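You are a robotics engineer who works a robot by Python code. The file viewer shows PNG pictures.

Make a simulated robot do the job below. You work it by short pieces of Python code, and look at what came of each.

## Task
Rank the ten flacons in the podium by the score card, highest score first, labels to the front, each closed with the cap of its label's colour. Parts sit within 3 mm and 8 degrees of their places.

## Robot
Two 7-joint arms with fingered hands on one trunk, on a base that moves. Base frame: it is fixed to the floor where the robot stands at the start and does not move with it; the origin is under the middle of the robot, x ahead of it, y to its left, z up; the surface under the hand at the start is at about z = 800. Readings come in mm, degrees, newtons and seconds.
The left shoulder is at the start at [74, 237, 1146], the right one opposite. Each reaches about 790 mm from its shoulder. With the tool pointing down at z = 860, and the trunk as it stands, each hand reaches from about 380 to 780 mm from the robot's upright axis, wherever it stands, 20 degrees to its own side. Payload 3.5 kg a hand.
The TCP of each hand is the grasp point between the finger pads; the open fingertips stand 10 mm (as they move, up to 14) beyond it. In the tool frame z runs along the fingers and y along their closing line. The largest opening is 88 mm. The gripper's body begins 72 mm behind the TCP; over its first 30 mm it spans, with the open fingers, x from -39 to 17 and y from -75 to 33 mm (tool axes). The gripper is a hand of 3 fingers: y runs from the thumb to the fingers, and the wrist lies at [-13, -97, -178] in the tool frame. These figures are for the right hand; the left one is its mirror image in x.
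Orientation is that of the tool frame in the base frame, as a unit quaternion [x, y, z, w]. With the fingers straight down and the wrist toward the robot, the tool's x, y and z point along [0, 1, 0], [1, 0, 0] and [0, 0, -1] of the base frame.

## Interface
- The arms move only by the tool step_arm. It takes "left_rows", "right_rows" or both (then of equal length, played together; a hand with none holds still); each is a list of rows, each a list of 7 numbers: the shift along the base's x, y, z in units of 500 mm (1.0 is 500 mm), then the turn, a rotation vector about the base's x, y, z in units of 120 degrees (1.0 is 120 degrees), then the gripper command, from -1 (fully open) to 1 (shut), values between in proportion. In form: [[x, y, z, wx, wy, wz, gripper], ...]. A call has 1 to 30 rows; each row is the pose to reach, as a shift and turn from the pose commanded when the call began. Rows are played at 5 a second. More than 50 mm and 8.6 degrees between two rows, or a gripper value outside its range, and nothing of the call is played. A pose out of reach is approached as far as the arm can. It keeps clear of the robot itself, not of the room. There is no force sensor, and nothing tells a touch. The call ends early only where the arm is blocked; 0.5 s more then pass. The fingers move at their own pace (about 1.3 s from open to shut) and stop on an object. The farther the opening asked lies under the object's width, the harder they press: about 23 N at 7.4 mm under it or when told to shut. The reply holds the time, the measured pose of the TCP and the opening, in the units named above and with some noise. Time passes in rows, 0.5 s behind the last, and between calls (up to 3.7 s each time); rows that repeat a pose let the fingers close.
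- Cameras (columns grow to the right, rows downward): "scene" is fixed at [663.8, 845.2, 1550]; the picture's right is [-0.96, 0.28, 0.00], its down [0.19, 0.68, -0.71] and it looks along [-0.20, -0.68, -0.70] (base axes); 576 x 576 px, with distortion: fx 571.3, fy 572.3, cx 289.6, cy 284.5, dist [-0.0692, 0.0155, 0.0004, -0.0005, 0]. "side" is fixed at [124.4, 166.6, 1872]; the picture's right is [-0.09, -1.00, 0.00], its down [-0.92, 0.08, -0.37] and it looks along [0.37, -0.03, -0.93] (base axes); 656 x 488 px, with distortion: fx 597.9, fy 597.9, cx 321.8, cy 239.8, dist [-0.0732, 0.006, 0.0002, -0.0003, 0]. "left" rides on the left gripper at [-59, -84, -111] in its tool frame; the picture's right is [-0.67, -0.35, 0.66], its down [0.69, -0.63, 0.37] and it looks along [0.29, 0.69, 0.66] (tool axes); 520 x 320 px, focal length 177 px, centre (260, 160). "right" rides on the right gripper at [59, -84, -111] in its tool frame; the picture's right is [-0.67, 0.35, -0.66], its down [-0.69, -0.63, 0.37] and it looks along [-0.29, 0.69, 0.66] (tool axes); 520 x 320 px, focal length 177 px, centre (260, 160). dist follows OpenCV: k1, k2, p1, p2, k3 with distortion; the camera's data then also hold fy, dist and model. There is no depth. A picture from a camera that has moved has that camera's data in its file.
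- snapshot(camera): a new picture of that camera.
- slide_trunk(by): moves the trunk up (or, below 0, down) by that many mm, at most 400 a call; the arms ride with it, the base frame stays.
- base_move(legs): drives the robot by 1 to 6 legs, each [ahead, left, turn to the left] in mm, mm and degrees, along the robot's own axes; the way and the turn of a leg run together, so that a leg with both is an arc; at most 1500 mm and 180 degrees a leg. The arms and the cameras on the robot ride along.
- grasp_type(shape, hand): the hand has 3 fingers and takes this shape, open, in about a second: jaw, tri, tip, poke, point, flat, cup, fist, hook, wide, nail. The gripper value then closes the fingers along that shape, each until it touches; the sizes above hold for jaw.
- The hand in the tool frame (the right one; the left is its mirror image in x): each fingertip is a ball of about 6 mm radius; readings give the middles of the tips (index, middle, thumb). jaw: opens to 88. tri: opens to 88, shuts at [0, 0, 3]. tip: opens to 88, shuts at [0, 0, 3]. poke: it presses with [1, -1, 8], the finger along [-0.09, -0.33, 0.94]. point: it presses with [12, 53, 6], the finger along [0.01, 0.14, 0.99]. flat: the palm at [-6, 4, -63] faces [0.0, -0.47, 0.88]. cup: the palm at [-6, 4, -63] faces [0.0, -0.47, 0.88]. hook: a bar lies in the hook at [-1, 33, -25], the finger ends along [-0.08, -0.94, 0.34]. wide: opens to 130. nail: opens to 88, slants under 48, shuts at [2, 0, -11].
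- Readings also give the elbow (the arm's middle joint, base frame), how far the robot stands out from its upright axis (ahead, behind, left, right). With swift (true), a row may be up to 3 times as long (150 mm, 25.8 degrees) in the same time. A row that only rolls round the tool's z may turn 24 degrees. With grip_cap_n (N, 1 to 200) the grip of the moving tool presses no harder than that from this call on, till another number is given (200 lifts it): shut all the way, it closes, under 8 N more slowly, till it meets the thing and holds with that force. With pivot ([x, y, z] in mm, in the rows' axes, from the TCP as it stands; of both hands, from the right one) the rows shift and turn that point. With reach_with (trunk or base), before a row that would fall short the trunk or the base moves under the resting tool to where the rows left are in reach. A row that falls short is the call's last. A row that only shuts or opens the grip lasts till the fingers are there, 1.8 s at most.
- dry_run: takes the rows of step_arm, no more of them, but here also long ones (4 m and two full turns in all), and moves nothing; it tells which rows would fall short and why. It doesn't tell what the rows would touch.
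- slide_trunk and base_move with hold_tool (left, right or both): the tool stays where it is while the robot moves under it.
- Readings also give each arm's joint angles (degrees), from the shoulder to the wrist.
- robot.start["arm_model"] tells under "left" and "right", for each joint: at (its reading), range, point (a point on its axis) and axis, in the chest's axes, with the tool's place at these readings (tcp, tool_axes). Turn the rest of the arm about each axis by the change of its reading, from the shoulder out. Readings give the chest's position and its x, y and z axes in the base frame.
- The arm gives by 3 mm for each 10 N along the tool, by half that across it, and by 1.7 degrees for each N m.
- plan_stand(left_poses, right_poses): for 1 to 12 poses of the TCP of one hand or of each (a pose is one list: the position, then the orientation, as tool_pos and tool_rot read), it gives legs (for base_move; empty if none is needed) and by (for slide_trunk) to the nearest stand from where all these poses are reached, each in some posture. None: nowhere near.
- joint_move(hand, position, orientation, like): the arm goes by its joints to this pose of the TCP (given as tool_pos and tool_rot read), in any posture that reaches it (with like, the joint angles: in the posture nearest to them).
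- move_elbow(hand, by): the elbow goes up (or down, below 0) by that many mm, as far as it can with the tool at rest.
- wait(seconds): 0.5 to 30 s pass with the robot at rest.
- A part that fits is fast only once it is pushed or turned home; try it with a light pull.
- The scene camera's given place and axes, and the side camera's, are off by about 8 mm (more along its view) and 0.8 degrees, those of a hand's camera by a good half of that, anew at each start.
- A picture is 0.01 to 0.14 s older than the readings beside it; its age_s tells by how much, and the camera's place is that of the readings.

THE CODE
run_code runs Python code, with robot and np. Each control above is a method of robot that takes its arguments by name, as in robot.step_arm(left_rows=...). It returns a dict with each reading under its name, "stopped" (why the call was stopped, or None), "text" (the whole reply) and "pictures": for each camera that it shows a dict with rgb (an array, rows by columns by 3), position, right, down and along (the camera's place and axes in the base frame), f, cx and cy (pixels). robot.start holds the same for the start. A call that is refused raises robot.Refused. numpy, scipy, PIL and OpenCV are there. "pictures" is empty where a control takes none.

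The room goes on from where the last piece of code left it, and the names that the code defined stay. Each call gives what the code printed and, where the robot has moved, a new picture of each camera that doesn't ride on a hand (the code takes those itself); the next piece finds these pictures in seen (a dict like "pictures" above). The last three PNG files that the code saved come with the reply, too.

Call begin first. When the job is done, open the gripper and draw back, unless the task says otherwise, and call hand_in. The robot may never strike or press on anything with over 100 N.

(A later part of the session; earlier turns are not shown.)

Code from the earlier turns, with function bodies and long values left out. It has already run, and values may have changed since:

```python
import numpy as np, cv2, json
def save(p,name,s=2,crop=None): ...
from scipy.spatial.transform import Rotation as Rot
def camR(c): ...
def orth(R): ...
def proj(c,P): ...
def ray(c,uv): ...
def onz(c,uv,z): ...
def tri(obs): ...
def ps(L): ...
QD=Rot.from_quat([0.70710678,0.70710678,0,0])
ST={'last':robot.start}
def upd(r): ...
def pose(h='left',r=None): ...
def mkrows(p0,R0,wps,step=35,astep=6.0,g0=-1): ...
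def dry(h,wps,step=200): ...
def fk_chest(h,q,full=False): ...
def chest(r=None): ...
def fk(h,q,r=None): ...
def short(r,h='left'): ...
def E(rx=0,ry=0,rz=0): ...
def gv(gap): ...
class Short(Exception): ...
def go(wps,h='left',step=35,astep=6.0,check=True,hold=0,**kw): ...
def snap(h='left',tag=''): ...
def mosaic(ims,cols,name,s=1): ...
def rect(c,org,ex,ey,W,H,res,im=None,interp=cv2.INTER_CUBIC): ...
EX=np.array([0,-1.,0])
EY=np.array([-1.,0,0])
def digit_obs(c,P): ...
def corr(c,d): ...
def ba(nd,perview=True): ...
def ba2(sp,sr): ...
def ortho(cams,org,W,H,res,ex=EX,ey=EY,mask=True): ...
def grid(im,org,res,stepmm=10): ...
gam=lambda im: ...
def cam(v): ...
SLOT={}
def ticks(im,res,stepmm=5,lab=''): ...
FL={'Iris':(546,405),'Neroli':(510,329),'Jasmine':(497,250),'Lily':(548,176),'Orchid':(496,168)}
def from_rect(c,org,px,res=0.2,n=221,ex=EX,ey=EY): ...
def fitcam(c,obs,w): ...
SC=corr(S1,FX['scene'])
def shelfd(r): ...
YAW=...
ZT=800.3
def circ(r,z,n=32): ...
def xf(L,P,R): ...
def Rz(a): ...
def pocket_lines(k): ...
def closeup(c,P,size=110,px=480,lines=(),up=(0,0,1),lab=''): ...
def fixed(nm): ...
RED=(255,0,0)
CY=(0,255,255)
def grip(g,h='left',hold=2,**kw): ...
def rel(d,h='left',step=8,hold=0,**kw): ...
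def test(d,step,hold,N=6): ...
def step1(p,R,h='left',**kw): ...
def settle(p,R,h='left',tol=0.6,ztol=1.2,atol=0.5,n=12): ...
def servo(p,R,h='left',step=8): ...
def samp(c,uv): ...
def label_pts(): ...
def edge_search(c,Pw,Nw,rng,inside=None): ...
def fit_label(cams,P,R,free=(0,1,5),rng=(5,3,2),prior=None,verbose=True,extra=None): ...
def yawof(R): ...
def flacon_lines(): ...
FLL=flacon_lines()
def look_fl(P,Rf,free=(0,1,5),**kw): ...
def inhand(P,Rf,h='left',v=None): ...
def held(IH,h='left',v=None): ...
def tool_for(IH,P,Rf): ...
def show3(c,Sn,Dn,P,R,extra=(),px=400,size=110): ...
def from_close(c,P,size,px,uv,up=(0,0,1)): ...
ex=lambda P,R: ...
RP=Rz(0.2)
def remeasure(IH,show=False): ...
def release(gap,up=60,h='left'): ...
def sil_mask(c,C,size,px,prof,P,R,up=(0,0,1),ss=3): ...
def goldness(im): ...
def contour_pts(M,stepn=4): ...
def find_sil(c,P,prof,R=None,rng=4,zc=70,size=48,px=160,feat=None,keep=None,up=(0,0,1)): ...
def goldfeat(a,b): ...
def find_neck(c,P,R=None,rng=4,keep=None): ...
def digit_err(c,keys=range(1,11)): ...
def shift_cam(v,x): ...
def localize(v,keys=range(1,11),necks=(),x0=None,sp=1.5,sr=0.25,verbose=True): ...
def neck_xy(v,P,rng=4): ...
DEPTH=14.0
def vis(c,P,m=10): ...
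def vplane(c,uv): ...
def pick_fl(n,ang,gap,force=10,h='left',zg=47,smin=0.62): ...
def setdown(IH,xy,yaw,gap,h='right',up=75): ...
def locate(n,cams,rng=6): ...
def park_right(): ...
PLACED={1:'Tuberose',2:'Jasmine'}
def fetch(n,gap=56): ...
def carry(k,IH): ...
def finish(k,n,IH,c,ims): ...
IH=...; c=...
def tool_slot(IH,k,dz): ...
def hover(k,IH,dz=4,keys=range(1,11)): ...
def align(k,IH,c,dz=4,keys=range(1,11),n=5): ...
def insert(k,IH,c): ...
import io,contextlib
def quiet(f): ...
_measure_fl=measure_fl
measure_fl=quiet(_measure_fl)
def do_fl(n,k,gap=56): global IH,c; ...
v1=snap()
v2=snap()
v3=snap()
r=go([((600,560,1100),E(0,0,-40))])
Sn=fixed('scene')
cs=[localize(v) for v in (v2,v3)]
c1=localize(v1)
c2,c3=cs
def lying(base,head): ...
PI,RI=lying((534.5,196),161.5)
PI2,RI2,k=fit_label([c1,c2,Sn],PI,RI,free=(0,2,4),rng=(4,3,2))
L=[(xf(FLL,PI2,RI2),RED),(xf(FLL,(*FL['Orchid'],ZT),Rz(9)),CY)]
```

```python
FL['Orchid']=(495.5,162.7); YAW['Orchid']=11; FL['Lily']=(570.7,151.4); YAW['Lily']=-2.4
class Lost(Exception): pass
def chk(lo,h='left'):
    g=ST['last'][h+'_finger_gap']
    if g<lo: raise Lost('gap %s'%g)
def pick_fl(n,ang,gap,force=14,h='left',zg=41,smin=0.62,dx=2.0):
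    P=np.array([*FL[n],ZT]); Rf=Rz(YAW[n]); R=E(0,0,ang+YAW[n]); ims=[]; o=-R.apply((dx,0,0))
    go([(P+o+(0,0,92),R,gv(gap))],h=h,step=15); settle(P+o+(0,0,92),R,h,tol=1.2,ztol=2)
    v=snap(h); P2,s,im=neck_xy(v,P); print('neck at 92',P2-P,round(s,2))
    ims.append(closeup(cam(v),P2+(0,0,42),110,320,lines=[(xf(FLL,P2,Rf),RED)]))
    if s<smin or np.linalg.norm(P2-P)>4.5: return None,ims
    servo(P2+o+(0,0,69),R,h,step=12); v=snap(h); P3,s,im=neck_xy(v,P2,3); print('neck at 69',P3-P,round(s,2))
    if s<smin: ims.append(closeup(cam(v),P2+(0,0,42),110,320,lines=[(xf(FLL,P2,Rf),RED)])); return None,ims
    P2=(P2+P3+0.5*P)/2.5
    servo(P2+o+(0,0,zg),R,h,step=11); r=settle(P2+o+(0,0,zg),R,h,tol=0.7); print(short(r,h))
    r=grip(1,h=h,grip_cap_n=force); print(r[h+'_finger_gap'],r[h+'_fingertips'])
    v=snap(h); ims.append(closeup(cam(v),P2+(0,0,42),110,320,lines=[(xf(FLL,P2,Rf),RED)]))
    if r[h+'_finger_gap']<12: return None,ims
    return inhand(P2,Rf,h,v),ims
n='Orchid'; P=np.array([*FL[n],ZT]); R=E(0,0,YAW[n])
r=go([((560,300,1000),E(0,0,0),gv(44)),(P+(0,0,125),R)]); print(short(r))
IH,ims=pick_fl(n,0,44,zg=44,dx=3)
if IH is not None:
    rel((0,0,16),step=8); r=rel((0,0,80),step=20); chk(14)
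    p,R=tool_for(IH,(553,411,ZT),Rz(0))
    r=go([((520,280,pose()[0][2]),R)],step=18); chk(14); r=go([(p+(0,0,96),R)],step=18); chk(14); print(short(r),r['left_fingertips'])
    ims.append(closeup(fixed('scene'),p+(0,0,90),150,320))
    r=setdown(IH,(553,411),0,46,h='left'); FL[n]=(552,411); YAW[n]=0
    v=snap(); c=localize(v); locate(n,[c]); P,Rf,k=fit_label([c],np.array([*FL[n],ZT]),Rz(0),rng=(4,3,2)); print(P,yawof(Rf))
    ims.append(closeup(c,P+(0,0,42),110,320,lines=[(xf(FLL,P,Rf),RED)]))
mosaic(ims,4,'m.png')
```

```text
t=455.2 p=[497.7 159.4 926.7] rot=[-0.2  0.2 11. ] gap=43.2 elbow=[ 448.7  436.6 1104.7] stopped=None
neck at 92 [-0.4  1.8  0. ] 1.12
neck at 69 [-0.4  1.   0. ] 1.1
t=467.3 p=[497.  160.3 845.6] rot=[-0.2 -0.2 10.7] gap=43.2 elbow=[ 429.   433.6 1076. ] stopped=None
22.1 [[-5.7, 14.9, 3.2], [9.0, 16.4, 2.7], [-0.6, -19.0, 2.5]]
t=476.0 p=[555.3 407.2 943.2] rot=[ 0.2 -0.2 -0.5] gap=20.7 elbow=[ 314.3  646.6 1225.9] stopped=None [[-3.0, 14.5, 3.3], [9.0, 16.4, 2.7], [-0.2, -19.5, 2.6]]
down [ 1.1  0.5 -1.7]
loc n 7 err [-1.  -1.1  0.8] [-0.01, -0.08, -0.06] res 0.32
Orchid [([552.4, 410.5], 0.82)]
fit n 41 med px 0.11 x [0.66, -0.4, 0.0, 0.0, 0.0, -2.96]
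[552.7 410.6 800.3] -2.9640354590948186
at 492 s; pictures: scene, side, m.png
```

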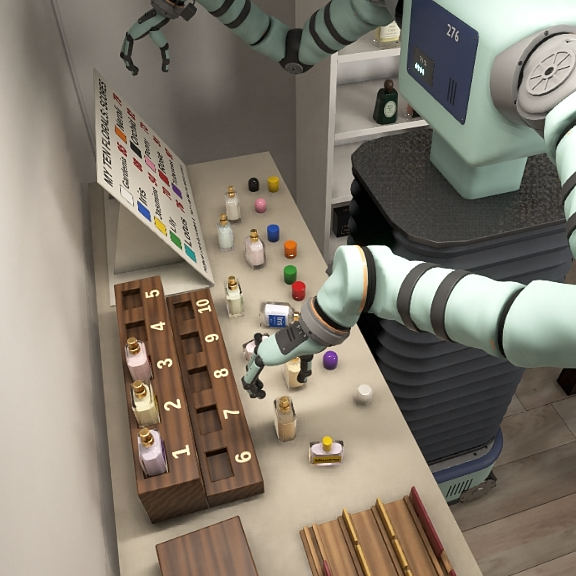

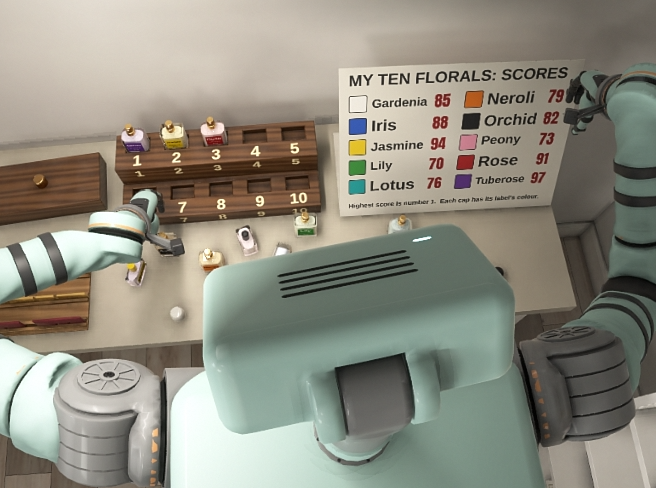

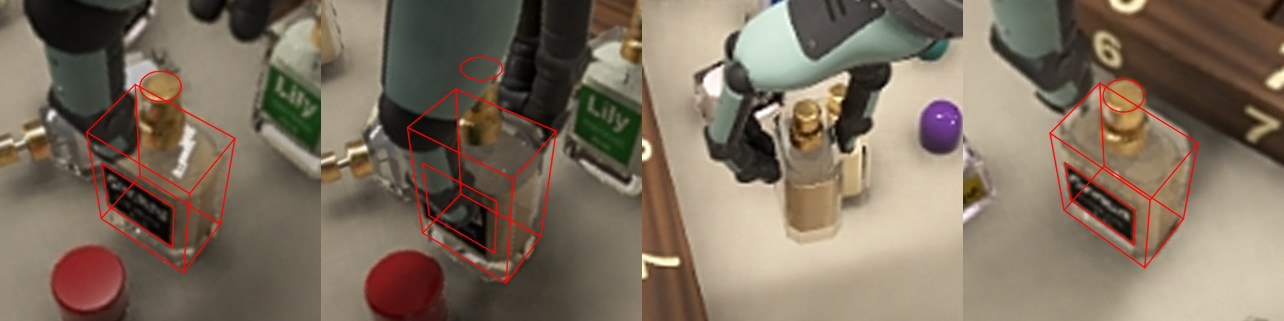

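```python
FL['Orchid']=(552.6,410.6); YAW['Orchid']=-3
th=np.radians(55); ty=np.array([1.,0,0]); tz=np.array([0,-np.sin(th),-np.cos(th)]); Rrel=Rot.from_matrix(np.array([np.cross(ty,tz),ty,tz]).T); prel=np.array([0,4,35.])
pI=PI2+RI2.apply(prel); RI_t=RI2*Rrel
PU=np.array([498,160,ZT]); pU=PU+prel; RU_t=Rrel
print(pI,pU)
wp=[((530,300,980),E(0,0,-50),-1),(pI+(0,0,120),RI_t,-1),(pI,RI_t,-1),(pI+(0,0,100),RI_t,-1),(pU+(0,0,90),RU_t,-1),(pU,RU_t,-1)]
rows=mkrows(*pose(),wp,100,20); print(len(rows)); print(robot.dry_run(left_rows=rows)['text'])
r=go([((545,380,980),E(0,0,-10),gv(42)),((520,280,980),E(0,0,-70))]); r=go([(pI+(0,0,120),RI_t)]); print(short(r),r['left_joint angles'])
r=go([(pI+(0,0,50),RI_t)],step=15); print(short(r))
v=snap(); c=localize(v); P,Rf,k=fit_label([c],PI2,RI2,free=(0,2,4),rng=(3,2))
mosaic([closeup(c,pI,130,400,lines=[(xf(FLL,P,Rf),RED)]),closeup(fixed('scene'),pI+(0,30,40),260,400)],2,'m.png')
```

```text
[500.7 206.4 824.3] [498.  164.  835.3]
18
every row is in reach
left fingertips at the last pose, as now bent (base frame): [[525.0, 158.0, 840.0], [526.0, 166.0, 828.0], [468.0, 162.0, 836.0]]
t=497.6 p=[500.8 207.9 945.2] rot=[  23.7  -33.1 -105. ] gap=41.6 elbow=[ 387.1  595.2 1189.3] stopped=None [58.0, 63.3, -83.3, 130.8, 50.1, -31.3, -16.1]
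t=499.1 p=[499.4 206.  873.8] rot=[  23.5  -33.  -105.3] gap=41.6 elbow=[ 379.   582.2 1145.4] stopped=None
loc n 0 err [0. 0. 0.] [0.0, 0.0, 0.0] res None
fit n 39 med px 0.07 x [-2.16, 0.0, 2.02, 0.0, -2.28, 0.0]
at 500 s; pictures: scene, side, m.png
```

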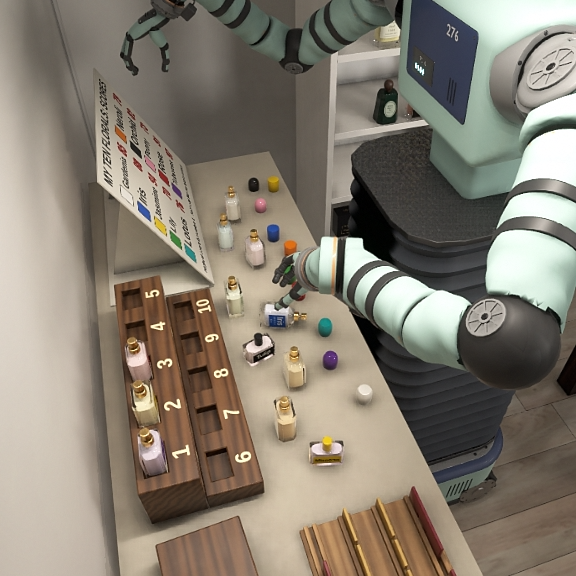

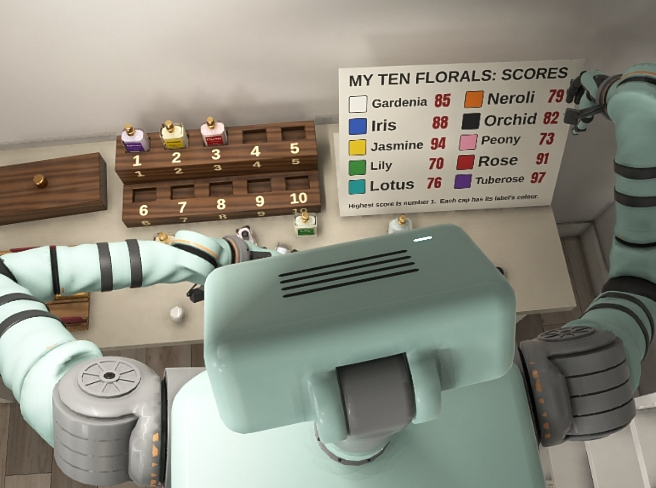

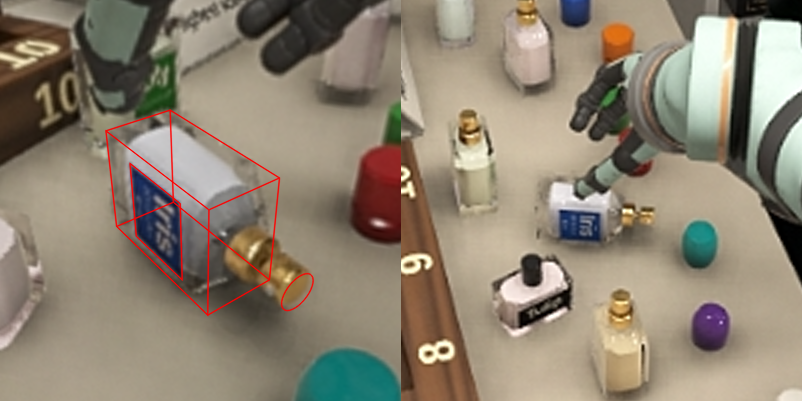

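```python
PIm=(P+PI2)/2; RIm=RI2*Rot.from_rotvec((RI2.inv()*Rf).as_rotvec()/2)
pI=PIm+RIm.apply(prel); RI_t=RIm*Rrel
settle(pI+(0,0,45),RI_t,tol=1,ztol=3); servo(pI,RI_t,step=10); r=settle(pI,RI_t,tol=0.9); print(short(r))
r=grip(1,grip_cap_n=16); print(r['left_finger_gap'],r['left_fingertips']); chk(14)
v=snap(); IH=inhand(PIm,RIm,v=v); ims=[closeup(cam(v),pI,130,320,lines=[(xf(FLL,PIm,RIm),RED)])]
rel((0,0,16),step=6); r=rel((0,0,90),step=15); chk(14); print(short(r),r['left_fingertips'])
v=snap(); ims.append(closeup(cam(v),v['tp'],130,320,lines=[(xf(FLL,*held(IH,v=v)),RED)]))
p,R=tool_for(IH,PU,Rz(0))
r=go([(p+(0,0,90),R)],astep=5); chk(14); print(short(r),r['left_fingertips'],r['left_joint angles'])
v=snap(); c=localize(v); Ph=c['tp']+c['tR'].apply(IH[0]); Rh=c['tR']*IH[1]
ims+=show3(c,fixed('scene'),fixed('side'),Ph,Rh,px=320)[:2]
mosaic(ims,4,'m.png')
```

```text
t=504.9 p=[500.  207.7 825.2] rot=[  23.1  -33.1 -106.3] gap=41.6 elbow=[ 374.   572.3 1118.4] stopped=None
20.8 [[-5.9, 15.8, 2.9], [9.4, 17.0, 2.8], [-0.8, -17.4, 2.8]]
t=509.5 p=[499.2 207.5 931.8] rot=[  23.1  -33.1 -106.3] gap=20.6 elbow=[ 389.   593.2 1186.5] stopped=None [[-5.9, 15.8, 2.9], [10.0, 16.4, 2.9], [-0.8, -18.1, 2.8]]
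t=515.9 p=[498.7 164.1 924.6] rot=[-54.7  -0.2   0. ] gap=20.3 elbow=[186.1 504.5 975. ] stopped=None [[-3.6, 16.6, 3.0], [10.0, 16.4, 2.9], [0.7, -18.4, 2.3]] [-0.1, 28.5, -33.6, 124.2, 40.3, -48.2, 73.7]
loc n 3 err [ 0.1 -0.7  0.6] [0.11, -0.05, -0.16] res 0.11
at 516 s; pictures: scene, side, m.png
```

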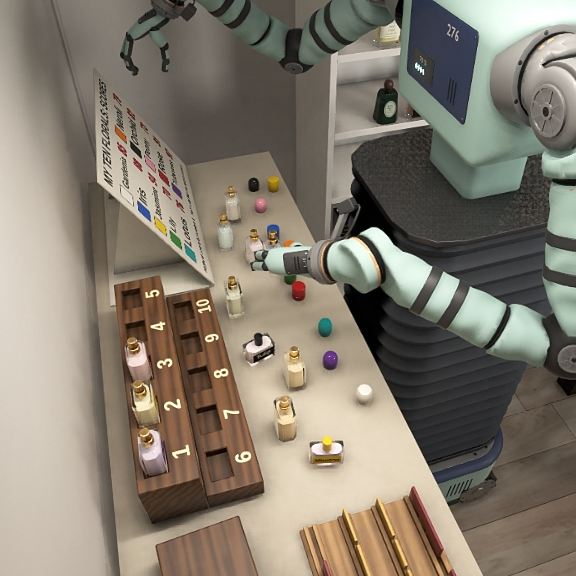

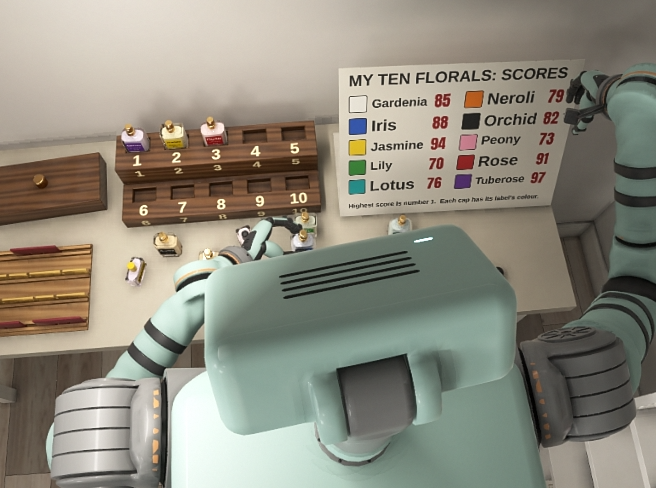

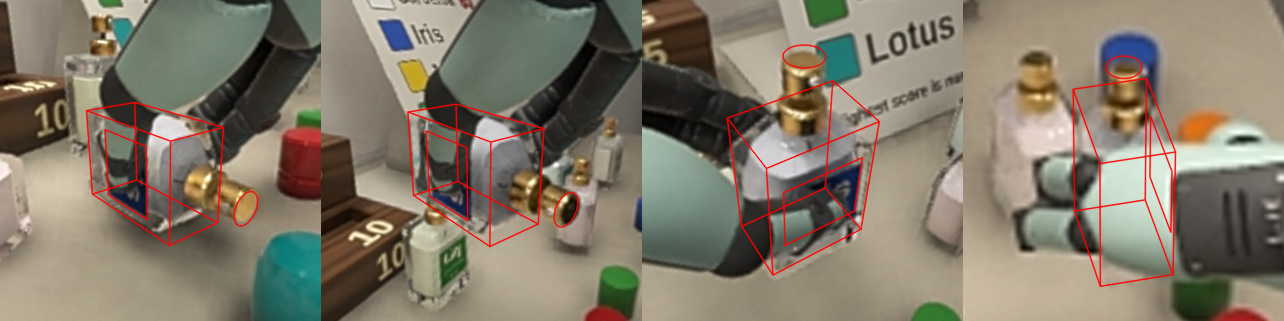

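```python
p,R=tool_for(IH,PU,Rz(0))
servo(p+(0,0,30),R,step=15); print(short(ST['last'])); im0=closeup(fixed('scene'),p+(0,60,30),300,400)
servo(p+(0,0,4),R,step=9); settle(p+(0,0,3),R,tol=1.5); r=step1(p-(0,0,0.7),R); e=pose()[0]-p
if e[2]>0.5: r=step1(p-(0,0,0.9),R); e=pose()[0]-p
print(e,short(r)); chk(14)
r=grip(gv(44),hold=2); print(r['left_finger_gap'])
v=snap(); im1=closeup(cam(v),PU+(0,0,40),130,400,lines=[(xf(FLL,PU,Rz(0)),RED)])
r=rel(np.array([0,0.6,0.8])*30,step=8); r=rel(np.array([0,0.5,0.87])*80,step=20); print(short(r))
v=snap(); c=localize(v); FL['Iris']=(498,160); locate('Iris',[c]); P,Rf,k=fit_label([c],PU,Rz(0),rng=(4,3,2)); print(P,yawof(Rf))
mosaic([im0,im1,closeup(c,PU+(0,0,40),130,400,lines=[(xf(FLL,P,Rf),RED)])],3,'m.png')
```

```text
t=518.9 p=[497.8 163.3 867.9] rot=[-55.3   0.   -0.1] gap=20.2 elbow=[181.4 501.9 974.3] stopped=None
[ 0.1 -1.4  0. ] t=522.3 p=[498.1 163.2 835.5] rot=[-55.7   0.1  -0.3] gap=20.2 elbow=[187.4 503.7 971.8] stopped=None
43.2
t=527.1 p=[499.6 222.  930.2] rot=[-55.6   0.1  -0.1] gap=43.2 elbow=[ 183.7  562.9 1011.5] stopped=None
loc n 2 err [ 0.2 -1.2  1.5] [-0.12, -0.12, -0.06] res 0.1
Iris [([498.2, 159.8], 1.46)]
fit n 41 med px 0.08 x [0.19, -1.44, 0.0, 0.0, 0.0, -0.99]
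[498.2 158.6 800.3] -0.9932380527469925
at 528 s; pictures: scene, side, m.png
```

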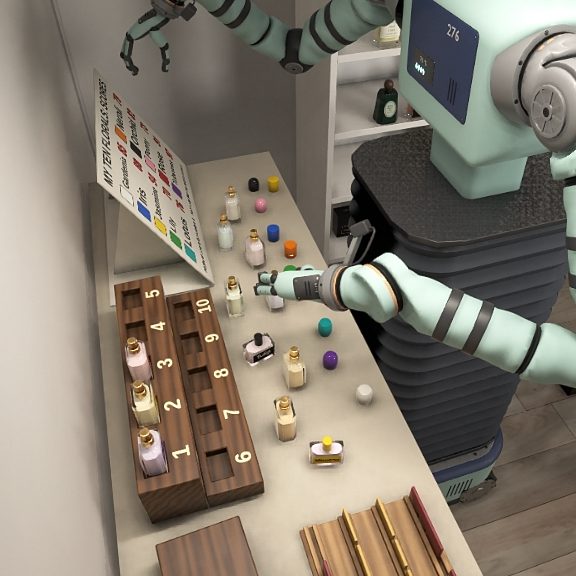

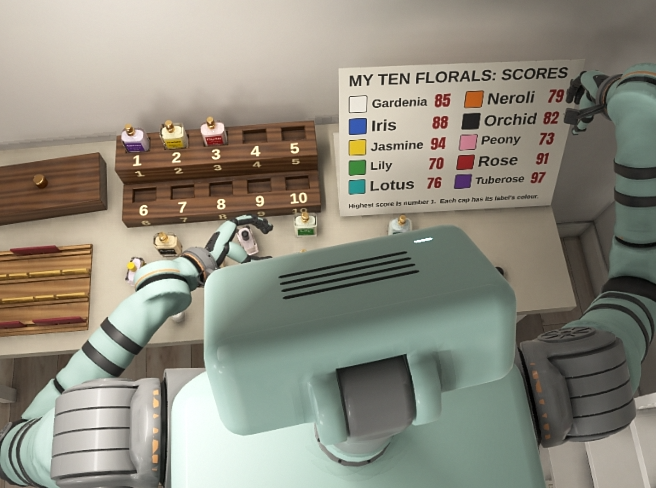

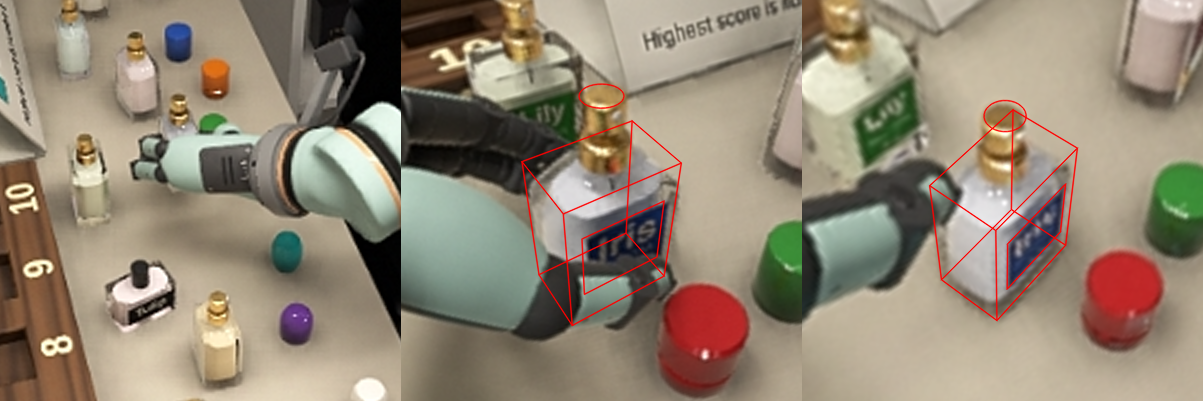

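```python
FL['Iris']=(498.2,159.3); YAW['Iris']=-1
_label_pts=label_pts
def measure_T(IH,keys=range(1,11)):
    """in-hand pose for the grip on the broad faces"""
    global label_pts
    v=snap(); c=localize(v,keys,verbose=False); Ph=c['tp']+c['tR'].apply(IH[0]); Rh=c['tR']*IH[1]
    ft=np.array(ST['last']['left_fingertips']); tt=ft[2]
    seg=np.array([tt+(np.array([0,-14,-26.]))*t for t in np.linspace(-0.15,1.3,15)]); su=proj(c,c['tp']+c['tR'].apply(seg))
    rad=9.5*c['f']/np.linalg.norm(c['tp']+c['tR'].apply(tt)-c['position'])
    Pm,Nm=_label_pts(); uv=proj(c,Ph+Rh.apply(Pm)); keep=np.linalg.norm(uv[:,None]-su[None],axis=2).min(1)>rad+2
    Sn=fixed('scene'); uvS,s,_=find_neck(Sn,Ph,Rh,rng=5)
    ymid=(ft[:2,1].mean()+tt[1])/2
    def ex(P,R):
        r=[(c['tR'].inv().apply(P+R.apply((0,0,IH[0][2]-3))-c['tp'])[1]-ymid)/0.5]
        if s>1.0: r+=list((proj(Sn,P+R.apply((0,0,70)))[0]-uvS)/np.array([0.15,0.4]))
        return r
    label_pts=lambda:(Pm[keep],Nm[keep])
    try: P,Rf,k=fit_label([c],Ph,Rh,free=(0,1,3,4,5),prior=[2,2,0.7,0.7,3],rng=(4,2,1.5),extra=ex,verbose=False)
    finally: label_pts=_label_pts
    IH2=(c['tR'].inv().apply(P-c['tp']),c['tR'].inv()*Rf)
    print('  n',k,'scene neck',round(s,2),'in hand',IH2[0],(QD*IH2[1]).as_rotvec(degrees=True),'gap',ST['last']['left_finger_gap'])
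    return IH2,P,Rf,c
MODE={'ang':0}
measure_W=measure_fl
def measure_fl(IH,keys=range(1,11)):
    chk(14 if MODE['ang']==0 else 30)
    return (measure_T if MODE['ang']==0 else measure_W)(IH,keys)
def tool_slot(IH,k,dz):
    R=RP*IH[1].inv(); z,y,x=(R*QD.inv()).as_euler('ZYX',degrees=True); a=MODE['ang']
    R=E(np.clip(x*0.6,-2.5,2.5),np.clip(y*0.6,-2.5,2.5),np.clip(z,a-7,a+7))
    return SLOT[k]+(0,0,dz)-R.apply(IH[0]),R
def fetch(n,gap,zg=41,force=14):
    a=MODE['ang']; P=np.array([*FL[n],ZT]); R=E(0,0,a+YAW[n]); p0,R0=pose()
    if p0[0]>640: go([((620,p0[1],max(p0[2],1005)),R0,gv(gap),25)])
    go([(np.array([P[0],P[1],985]),R,gv(gap))]); r=go([(P+(0,0,125),R)],step=20); print(short(r))
    return pick_fl(n,a,gap,zg=zg,force=force)
def carry(k,IH):
    lo=14 if MODE['ang']==0 else 30
    rel((0,0,16),step=6); chk(lo); p,R=tool_slot(IH,k,0); p0=pose()[0]; zb=p[2]-SLOT[k][2]
    zc=895+zb
    r=go([((p0[0],p0[1],zc),pose()[1],None,18)]); chk(lo); print('lifted',r['left_finger_gap'],r['left_fingertips'])
    r=go([((570,p[1],zc),R,None,18)]); chk(lo)
    if k<=5: r=go([((600,p[1],925+zb),R,None,15),((690,p[1],935+zb),R,None,15)])
    else: r=go([((630,p[1],zc-8),R,None,15)])
    chk(lo); print(short(r),r['left_fingertips'])
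    IH,P,Rf,c=measure_fl(IH)
    return hover(k,IH)
r=go([((520,230,985),E(-25,0,0))]); 
if r['left_elbow'][2]<1080: r=upd(robot.move_elbow(hand='left',by=1120-r['left_elbow'][2]))
print(short(r))
n,k='Iris',4
IH,ims=fetch(n,44,zg=43)
if IH is not None:
    IH,P,Rf,c=carry(k,IH); IH,c,ok=align(k,IH,c); print(ok)
    P=c['tp']+c['tR'].apply(IH[0]); Rf=c['tR']*IH[1]
    ims+=show3(c,fixed('scene'),fixed('side'),P,Rf,[(pocket_lines(k),CY)],px=320,size=120)
mosaic(ims,5,'m.png')
```

```text
t=530.2 p=[518.9 231.5 985.2] rot=[-24.9  -0.4   0.2] gap=43.2 elbow=[ 347.2  595.1 1120.9] stopped=None
t=532.7 p=[497.5 159.8 925.4] rot=[ 0.  -0.2 -1.1] gap=43.2 elbow=[ 423.4  458.8 1080.8] stopped=None
neck at 92 [-0.8  1.   0. ] 1.06
neck at 69 [-1.1  0.9  0. ] 1.24
t=543.6 p=[497.1 158.1 843.7] rot=[-0.2  0.2 -1. ] gap=43.2 elbow=[ 409.5  456.1 1062.3] stopped=None
22.0 [[-5.3, 15.6, 2.8], [9.1, 15.8, 3.0], [-0.6, -17.3, 1.9]]
lifted 22.0 [[-5.3, 15.6, 2.8], [9.1, 15.8, 3.0], [-0.6, -17.3, 1.9]]
t=552.8 p=[691.9 233.9 977.1] rot=[-0.2  0.2  0.5] gap=21.1 elbow=[ 448.9  496.4 1156.1] stopped=None [[-5.3, 15.6, 2.8], [10.2, 16.5, 3.9], [-0.6, -17.3, 1.9]]
  n 17 scene neck 1.16 in hand [ 2.1 -1.  43.2] [-0.8 -0.1  2.5] gap 20.9
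  n 22 scene neck 1.0 in hand [ 2.  -0.5 43.2] [-1.3  0.5  2.3] gap 20.8
hover t=557.0 p=[736.9 232.2 939.1] rot=[ 0.5  0.  -2.4] gap=20.8 elbow=[ 455.1  472.7 1145.7] stopped=None [634.0, 258.0, 404.0, 508.0]
off [ 0.7 -0.1  4.8] [-0.6  0.5 -0.3]
True
at 557 s; pictures: scene, side, m.png
```

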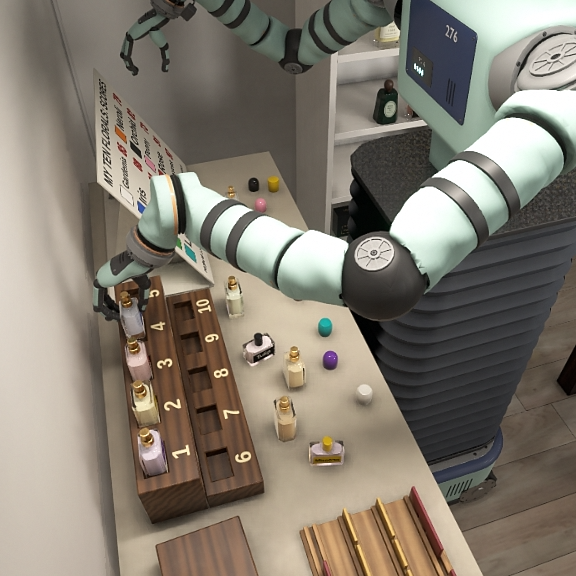

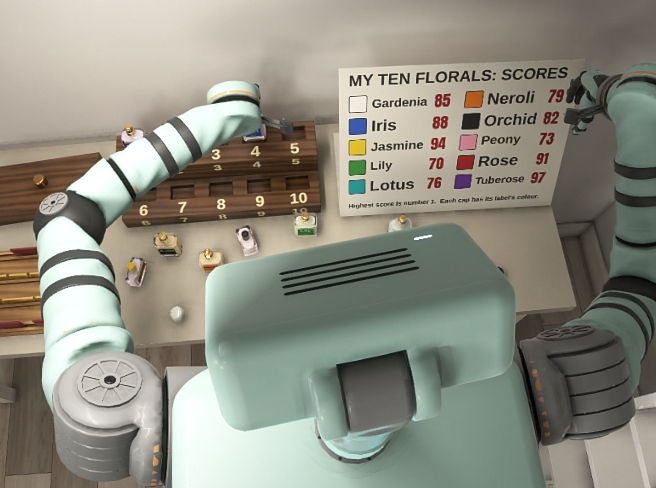

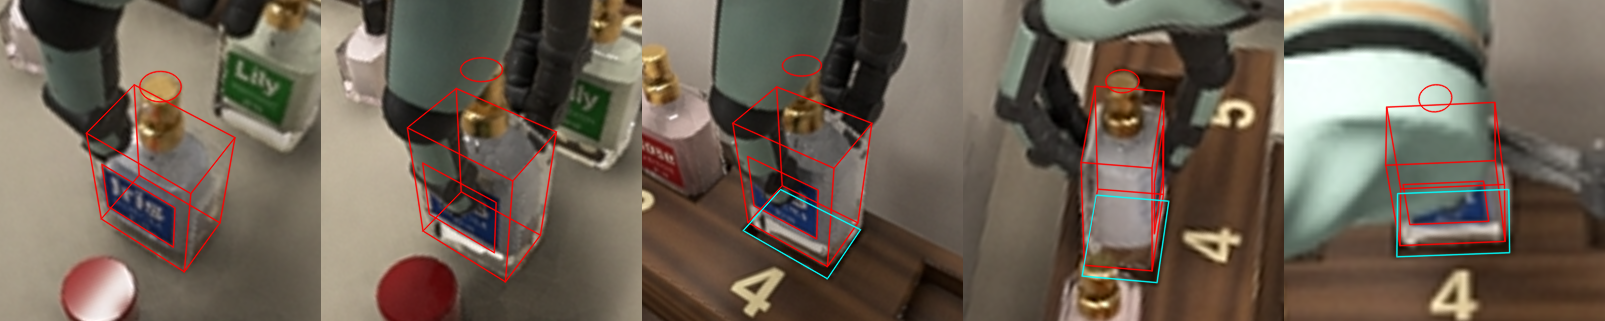

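```python
def put(k,n,IH,c,ims,gap):
    ok=insert(k,IH,c)
    IH2,P,Rf,c=measure_fl(IH); print('end',P-SLOT[k],Rf.as_rotvec(degrees=True),ok)
    ims+=show3(c,fixed('scene'),fixed('side'),P,Rf,[(pocket_lines(k),CY)],px=320,size=120)[:2]
    if ok and np.abs((P-SLOT[k])[:2]).max()<3.2 and np.degrees(Rf.magnitude())<5:
        r=release(gap,62); PLACED[k]=n; print('released',short(r)); return True
    return False
def bring(n,k,gap,zg,ims,force=14):
    global IH,c
    IH,im=fetch(n,gap,zg=zg,force=force); ims+=im[-1:]
    if IH is None: return False
    IH,P,Rf,c=carry(k,IH); IH,c,ok=align(k,IH,c); print(ok)
    P=c['tp']+c['tR'].apply(IH[0]); Rf=c['tR']*IH[1]
    ims+=show3(c,fixed('scene'),fixed('side'),P,Rf,[(pocket_lines(k),CY)],px=320,size=120)
    return ok
ims=[]
try:
    if put(4,'Iris',IH,c,ims,44):
        go([((610,230,1000),E(),None,25)])
        bring('Gardenia',5,44,43,ims)
finally: mosaic(ims,3,'m.png')
```

```text
ins -2 [ 1.6  0.6 -0. ] 20.8
 ins -8 [ 0.1 -0.1  0.4] 20.8
 ins -14.2 [ 0.5 -1.1 -0. ] 20.8
  n 20 scene neck 0.98 in hand [ 2.3 -1.  43.2] [-1.6  0.2  2.2] gap 20.8
end [  0.1  -1.1 -14.3] [-0.8 -0.3  0. ] True
released t=563.8 p=[736.4 231.5 979.8] rot=[ 0.7 -0.4 -2.3] gap=43.4 elbow=[ 461.   471.4 1160.6] stopped=None
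Traceback (most recent call last):
  File "code68", line 21, in <module>
    bring('Gardenia',5,44,43,ims)
    ~~~~~^^^^^^^^^^^^^^^^^^^^^^^^
  File "code68", line 11, in bring
    IH,im=fetch(n,gap,zg=zg,force=force); ims+=im[-1:]
          ~~~~~^^^^^^^^^^^^^^^^^^^^^^^^^
  File "code67", line 36, in fetch
    go([(np.array([P[0],P[1],985]),R,gv(gap))]); r=go([(P+(0,0,125),R)],step=20); print(short(r))
                                                   ~~^^^^^^^^^^^^^^^^^^^^^^^^^^^
  File "code10", line 17, in go
    if 'every row is in reach' not in d['text']: raise Short(d['text'])
                                                 ^^^^^^^^^^^^^^^^^^^^^^
Short: left hand would fall short: row 2, 3 (row 2: the arm would meet the robot's body; short by 15.0 mm and 0.0 degrees; the last pose is in reach with the trunk moved by -50.0 mm; with reach_with the robot looks for a place from which the rows are in reach)
left fingertips at the last pose, as now bent (base frame): [[542.0, -116.0, 924.0], [543.0, -101.0, 923.0], [486.0, -107.0, 923.0]]
at 568 s; pictures: scene, side, m.png
```

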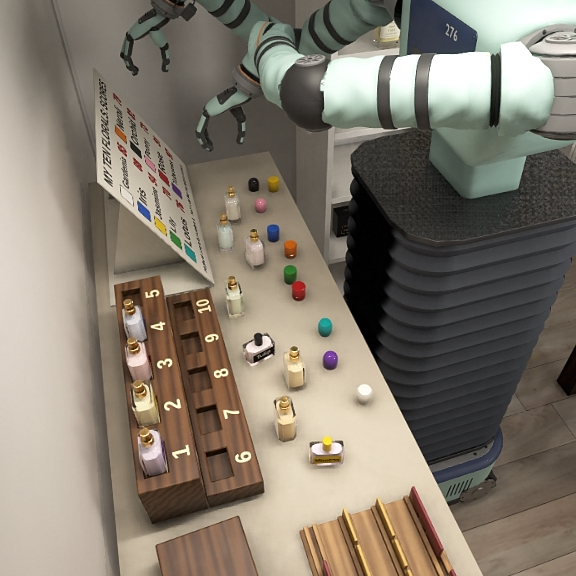

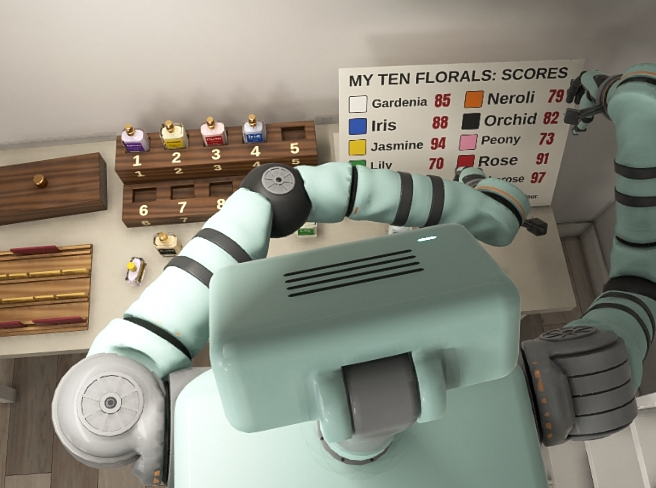

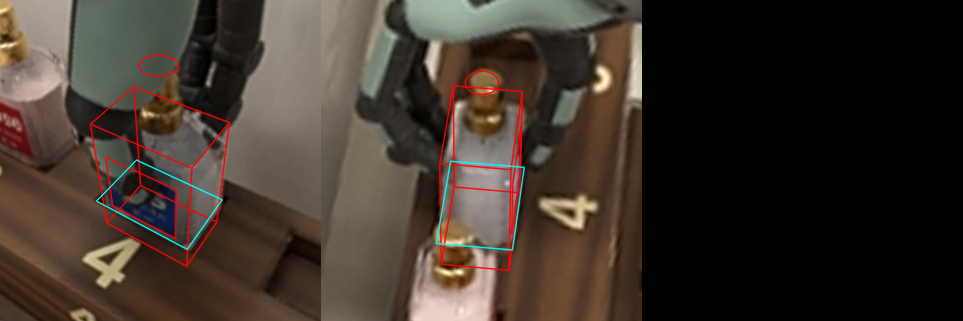

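```python
r=upd(robot.slide_trunk(by=-130,hold_tool='both')); print(short(r),'|',short(r,'right'),r['chest position'],shelfd(r))
P=np.array([*FL['Gardenia'],ZT]); R=E(0,0,YAW['Gardenia'])
print(robot.dry_run(left_rows=mkrows(*pose(),[(P+(0,0,125),R,0),(P+(0,0,40),R,0)],30,30))['text'])
```

```text
t=570.3 p=[ 517.8 -107.8  984. ] rot=[-0.2  0.2 -4.1] gap=43.4 elbow=[ 469.3  194.9 1170.2] stopped=None | t=570.3 p=[ 623.8 -291.3 1067.1] rot=[  0.2  -0.2 -10.1] gap=45.0 elbow=[ 336.6 -352.3 1037.6] stopped=None [163.3, 131.7, 1158.9] 147.89810681682172
left hand would fall short: row 5 (row 5: the arm would meet the robot's body; short by 26.0 mm and 0.0 degrees; no clear posture reaches the last pose from here; it does with the base -71.0 mm ahead and -71.0 to the left; it does with the tool turned by [-11.0, -10.0, 0.0] degrees about the base axes; with reach_with the robot looks for a place from which the rows are in reach)
left fingertips at the last pose, as now bent (base frame): [[545.0, -115.0, 836.0], [546.0, -100.0, 835.0], [489.0, -106.0, 836.0]]
at 570 s; pictures: scene, side
```

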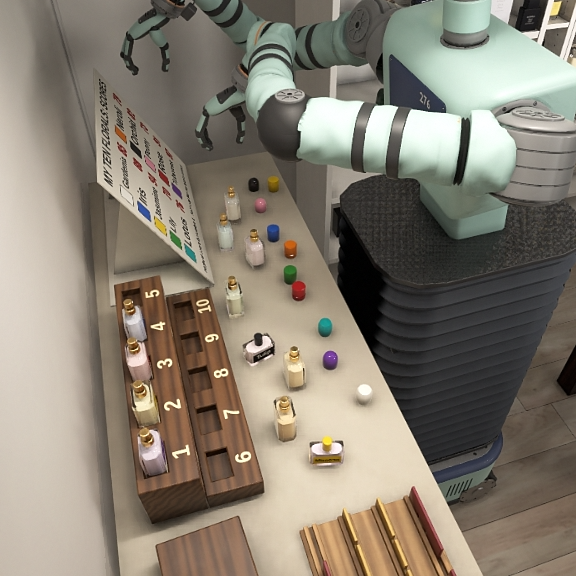

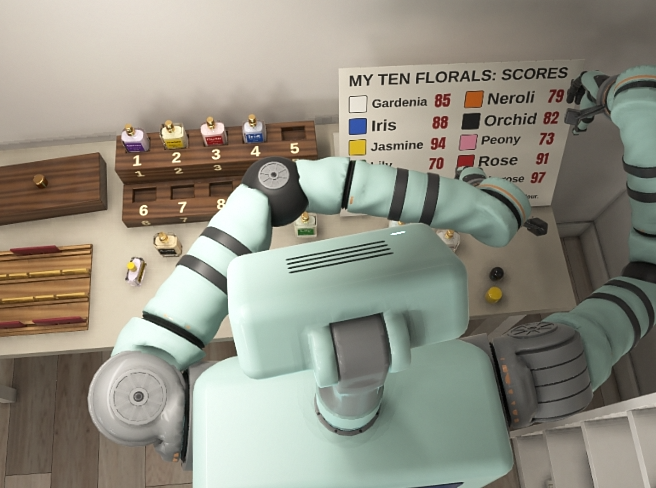

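```python
for rx in (-10,-14,-18):
    R=E(rx,0,YAW['Gardenia']); print(rx,robot.dry_run(left_rows=mkrows(*pose(),[(P+(0,0,125),R,0),(P+(0,0,38),R,0)],30,30))['text'].split('\n')[0])
R=E(0,0,-94); print('W',robot.dry_run(left_rows=mkrows(*pose(),[(P+(0,0,125),R,0),(P+(0,0,38),R,0)],30,10))['text'].split('\n')[0])
```

```text
-10 every row is in reach
-14 every row is in reach
-18 every row is in reach
W every row is in reach
at 570 s; pictures: scene, side
```

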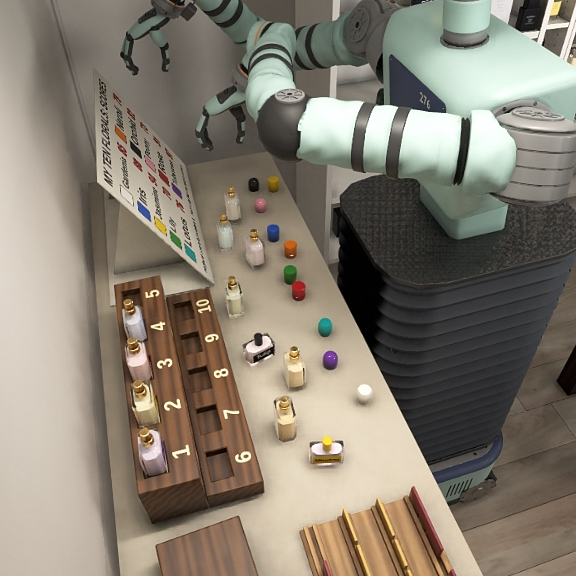

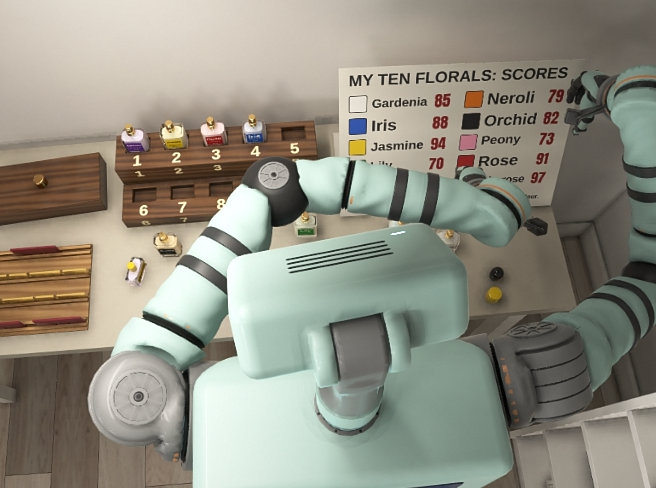

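```python
MODE.update(ang=0,rx=-12)
def Rnom(yaw=0): return E(MODE.get('rx',0),0,MODE['ang']+yaw)
def pick_fl(n,ang,gap,force=14,h='left',zg=41,smin=0.62,dx=2.0):
    P=np.array([*FL[n],ZT]); Rf=Rz(YAW[n]); R=Rnom(YAW[n]); ims=[]; o=-E(0,0,ang+YAW[n]).apply((dx,0,0))
    go([(P+o+(0,0,92),R,gv(gap))],h=h,step=15); settle(P+o+(0,0,92),R,h,tol=1.2,ztol=2)
    v=snap(h); P2,s,im=neck_xy(v,P); print('neck at 92',P2-P,round(s,2))
    ims.append(closeup(cam(v),P2+(0,0,42),110,320,lines=[(xf(FLL,P2,Rf),RED)]))
    if s<smin or np.linalg.norm(P2-P)>4.5: return None,ims
    servo(P2+o+(0,0,69),R,h,step=12); v=snap(h); P3,s,im=neck_xy(v,P2,3); print('neck at 69',P3-P,round(s,2))
    if s<smin: ims.append(closeup(cam(v),P2+(0,0,42),110,320,lines=[(xf(FLL,P2,Rf),RED)])); return None,ims
    P2=(P2+P3+0.7*P)/2.7
    servo(P2+o+(0,0,zg),R,h,step=11); r=settle(P2+o+(0,0,zg),R,h,tol=0.7); print(short(r,h))
    r=grip(1,h=h,grip_cap_n=force); print(r[h+'_finger_gap'],r[h+'_fingertips'])
    v=snap(h); ims.append(closeup(cam(v),P2+(0,0,42),110,320,lines=[(xf(FLL,P2,Rf),RED)]))
    if r[h+'_finger_gap']<12: return None,ims
    return inhand(P2,Rf,h,v),ims
def tool_slot(IH,k,dz):
    R=RP*IH[1].inv(); w=(R*Rnom().inv()).as_rotvec(degrees=True)
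    R=Rot.from_rotvec([np.clip(w[0]*0.6,-2.5,2.5),np.clip(w[1]*0.6,-2.5,2.5),np.clip(w[2],-7,7)],degrees=True)*Rnom()
    return SLOT[k]+(0,0,dz)-R.apply(IH[0]),R
def fetch(n,gap,zg=41,force=14):
    P=np.array([*FL[n],ZT]); R=Rnom(YAW[n]); p0,R0=pose()
    if p0[0]>640: go([((615,p0[1],max(p0[2],1000)),R0,gv(gap),25)])
    go([(np.array([P[0],P[1],975]),R,gv(gap))]); r=go([(P+(0,0,125),R)],step=20); print(short(r))
    return pick_fl(n,MODE['ang'],gap,zg=zg,force=force)
ims=[]
try: bring('Gardenia',5,44,43,ims)
finally: mosaic(ims,4,'m.png')
```

```text
t=572.3 p=[ 516.4 -109.3  923.4] rot=[-12.1   0.6  -4. ] gap=43.4 elbow=[ 486.   218.4 1175.1] stopped=None
neck at 92 [-3.3  1.2  0. ] 0.72
neck at 69 [-2.4  0.7  0. ] 0.69
t=580.1 p=[ 514.9 -109.9  844.1] rot=[-11.9   0.4  -4.1] gap=43.4 elbow=[ 471.9  214.2 1105.8] stopped=None
20.4 [[-5.2, 15.5, 2.8], [9.7, 14.7, 2.8], [-1.3, -19.3, 3.4]]
lifted 20.0 [[-5.2, 15.5, 2.8], [9.7, 14.7, 2.8], [1.1, -18.4, 1.3]]
t=591.0 p=[692.7 155.1 976.2] rot=[-12.1  -0.1   0.2] gap=19.2 elbow=[ 500.7  471.6 1222.2] stopped=None [[-5.2, 15.5, 2.8], [10.1, 14.8, 4.4], [-1.7, -18.5, 3.0]]
  n 0 scene neck 1.13 in hand [17.5 -1.5 40.8] [11.9  0.4  0.1] gap 19.2
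Traceback (most recent call last):
  File "code67", line 28, in measure_fl
    return (measure_T if MODE['ang']==0 else measure_W)(IH,keys)
           ~~~~~~~~~~~~~~~~~~~~~~~~~~~~~~~~~~~~~~~~~~~~^^^^^^^^^
  File "code67", line 19, in measure_T
    try: P,Rf,k=fit_label([c],Ph,Rh,free=(0,1,3,4,5),prior=[2,2,0.7,0.7,3],rng=(4,2,1.5),extra=ex,verbose=False)
                ~~~~~~~~~^^^^^^^^^^^^^^^^^^^^^^^^^^^^^^^^^^^^^^^^^^^^^^^^^^^^^^^^^^^^^^^^^^^^^^^^^^^^^^^^^^^^^^^
  File "code32", line 46, in fit_label
    s=np.arange(-rg-1.5,rg+1.51,0.25); prof=samp(c,uv[:,None]+s[None,:,None]*nn[:,None])
                                            ~~~~^^^^^^^^^^^^^^^^^^^^^^^^^^^^^^^^^^^^^^^^
  File "code32", line 21, in samp
    return cv2.remap(c['rgb'].astype(np.float32),uv[...,0].astype(np.float32),uv[...,1].astype(np.float32),cv2.INTER_CUBIC)
           ~~~~~~~~~^^^^^^^^^^^^^^^^^^^^^^^^^^^^^^^^^^^^^^^^^^^^^^^^^^^^^^^^^^^^^^^^^^^^^^^^^^^^^^^^^^^^^^^^^^^^^^^^^^^^^^^
cv2.error: OpenCV(4.12.0) /io/opencv/modules/imgproc/src/imgwarp.cpp:1703: error: (-215:Assertion failed) !_map1.empty() in function 'remap'
at 598 s; pictures: scene, side, m.png
```

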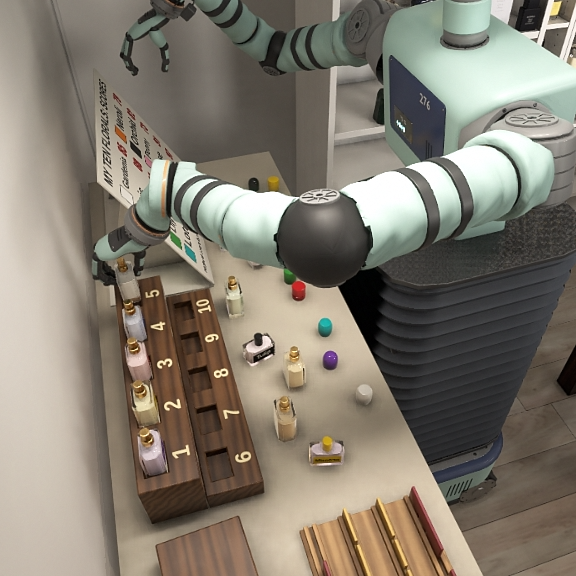

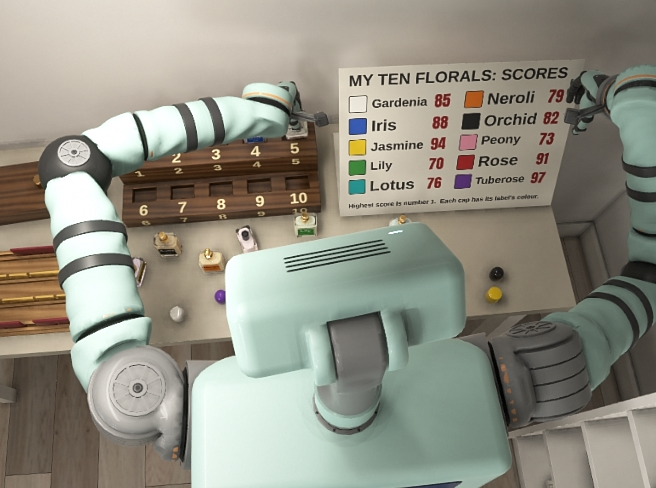

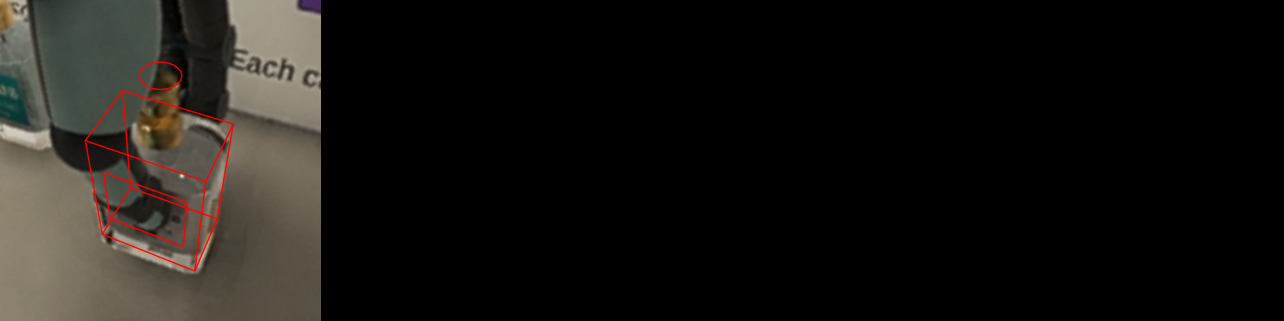

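```python
print(short(ST['last']),ST['last']['left_fingertips'],IH[0])
r=rel((0,0,3))
v=snap(); c=localize(v); Ph=c['tp']+c['tR'].apply(IH[0]); Rh=c['tR']*IH[1]; print(Ph-SLOT[5],Rh.as_rotvec(degrees=True))
Sn=fixed('scene'); Dn=fixed('side')
a=show3(c,Sn,Dn,Ph,Rh,[(pocket_lines(5),CY)],px=420,size=110)
C=Ph+(0,0,38); b=[closeup(c,C,110,420),closeup(Sn,C,110,420),closeup(Dn,C,110,420,up=(1,0,0))]
mosaic(a+b,3,'m.png')
```

```text
t=598.3 p=[738.3 153.7 938.1] rot=[-12.   -0.2   0.1] gap=18.7 elbow=[ 510.6  447.9 1192.6] stopped=None [[-5.2, 15.5, 2.8], [8.8, 15.2, 4.1], [0.2, -19.3, 3.7]] [11.6 -0.3 42. ]
loc n 1 err [-0.3  0.5  0.2] [0.02, 0.01, 0.0] res 0.02
[ 0.5 -4.3  5.7] [ 0.  -0.   0.2]
at 599 s; pictures: scene, side, m.png
```

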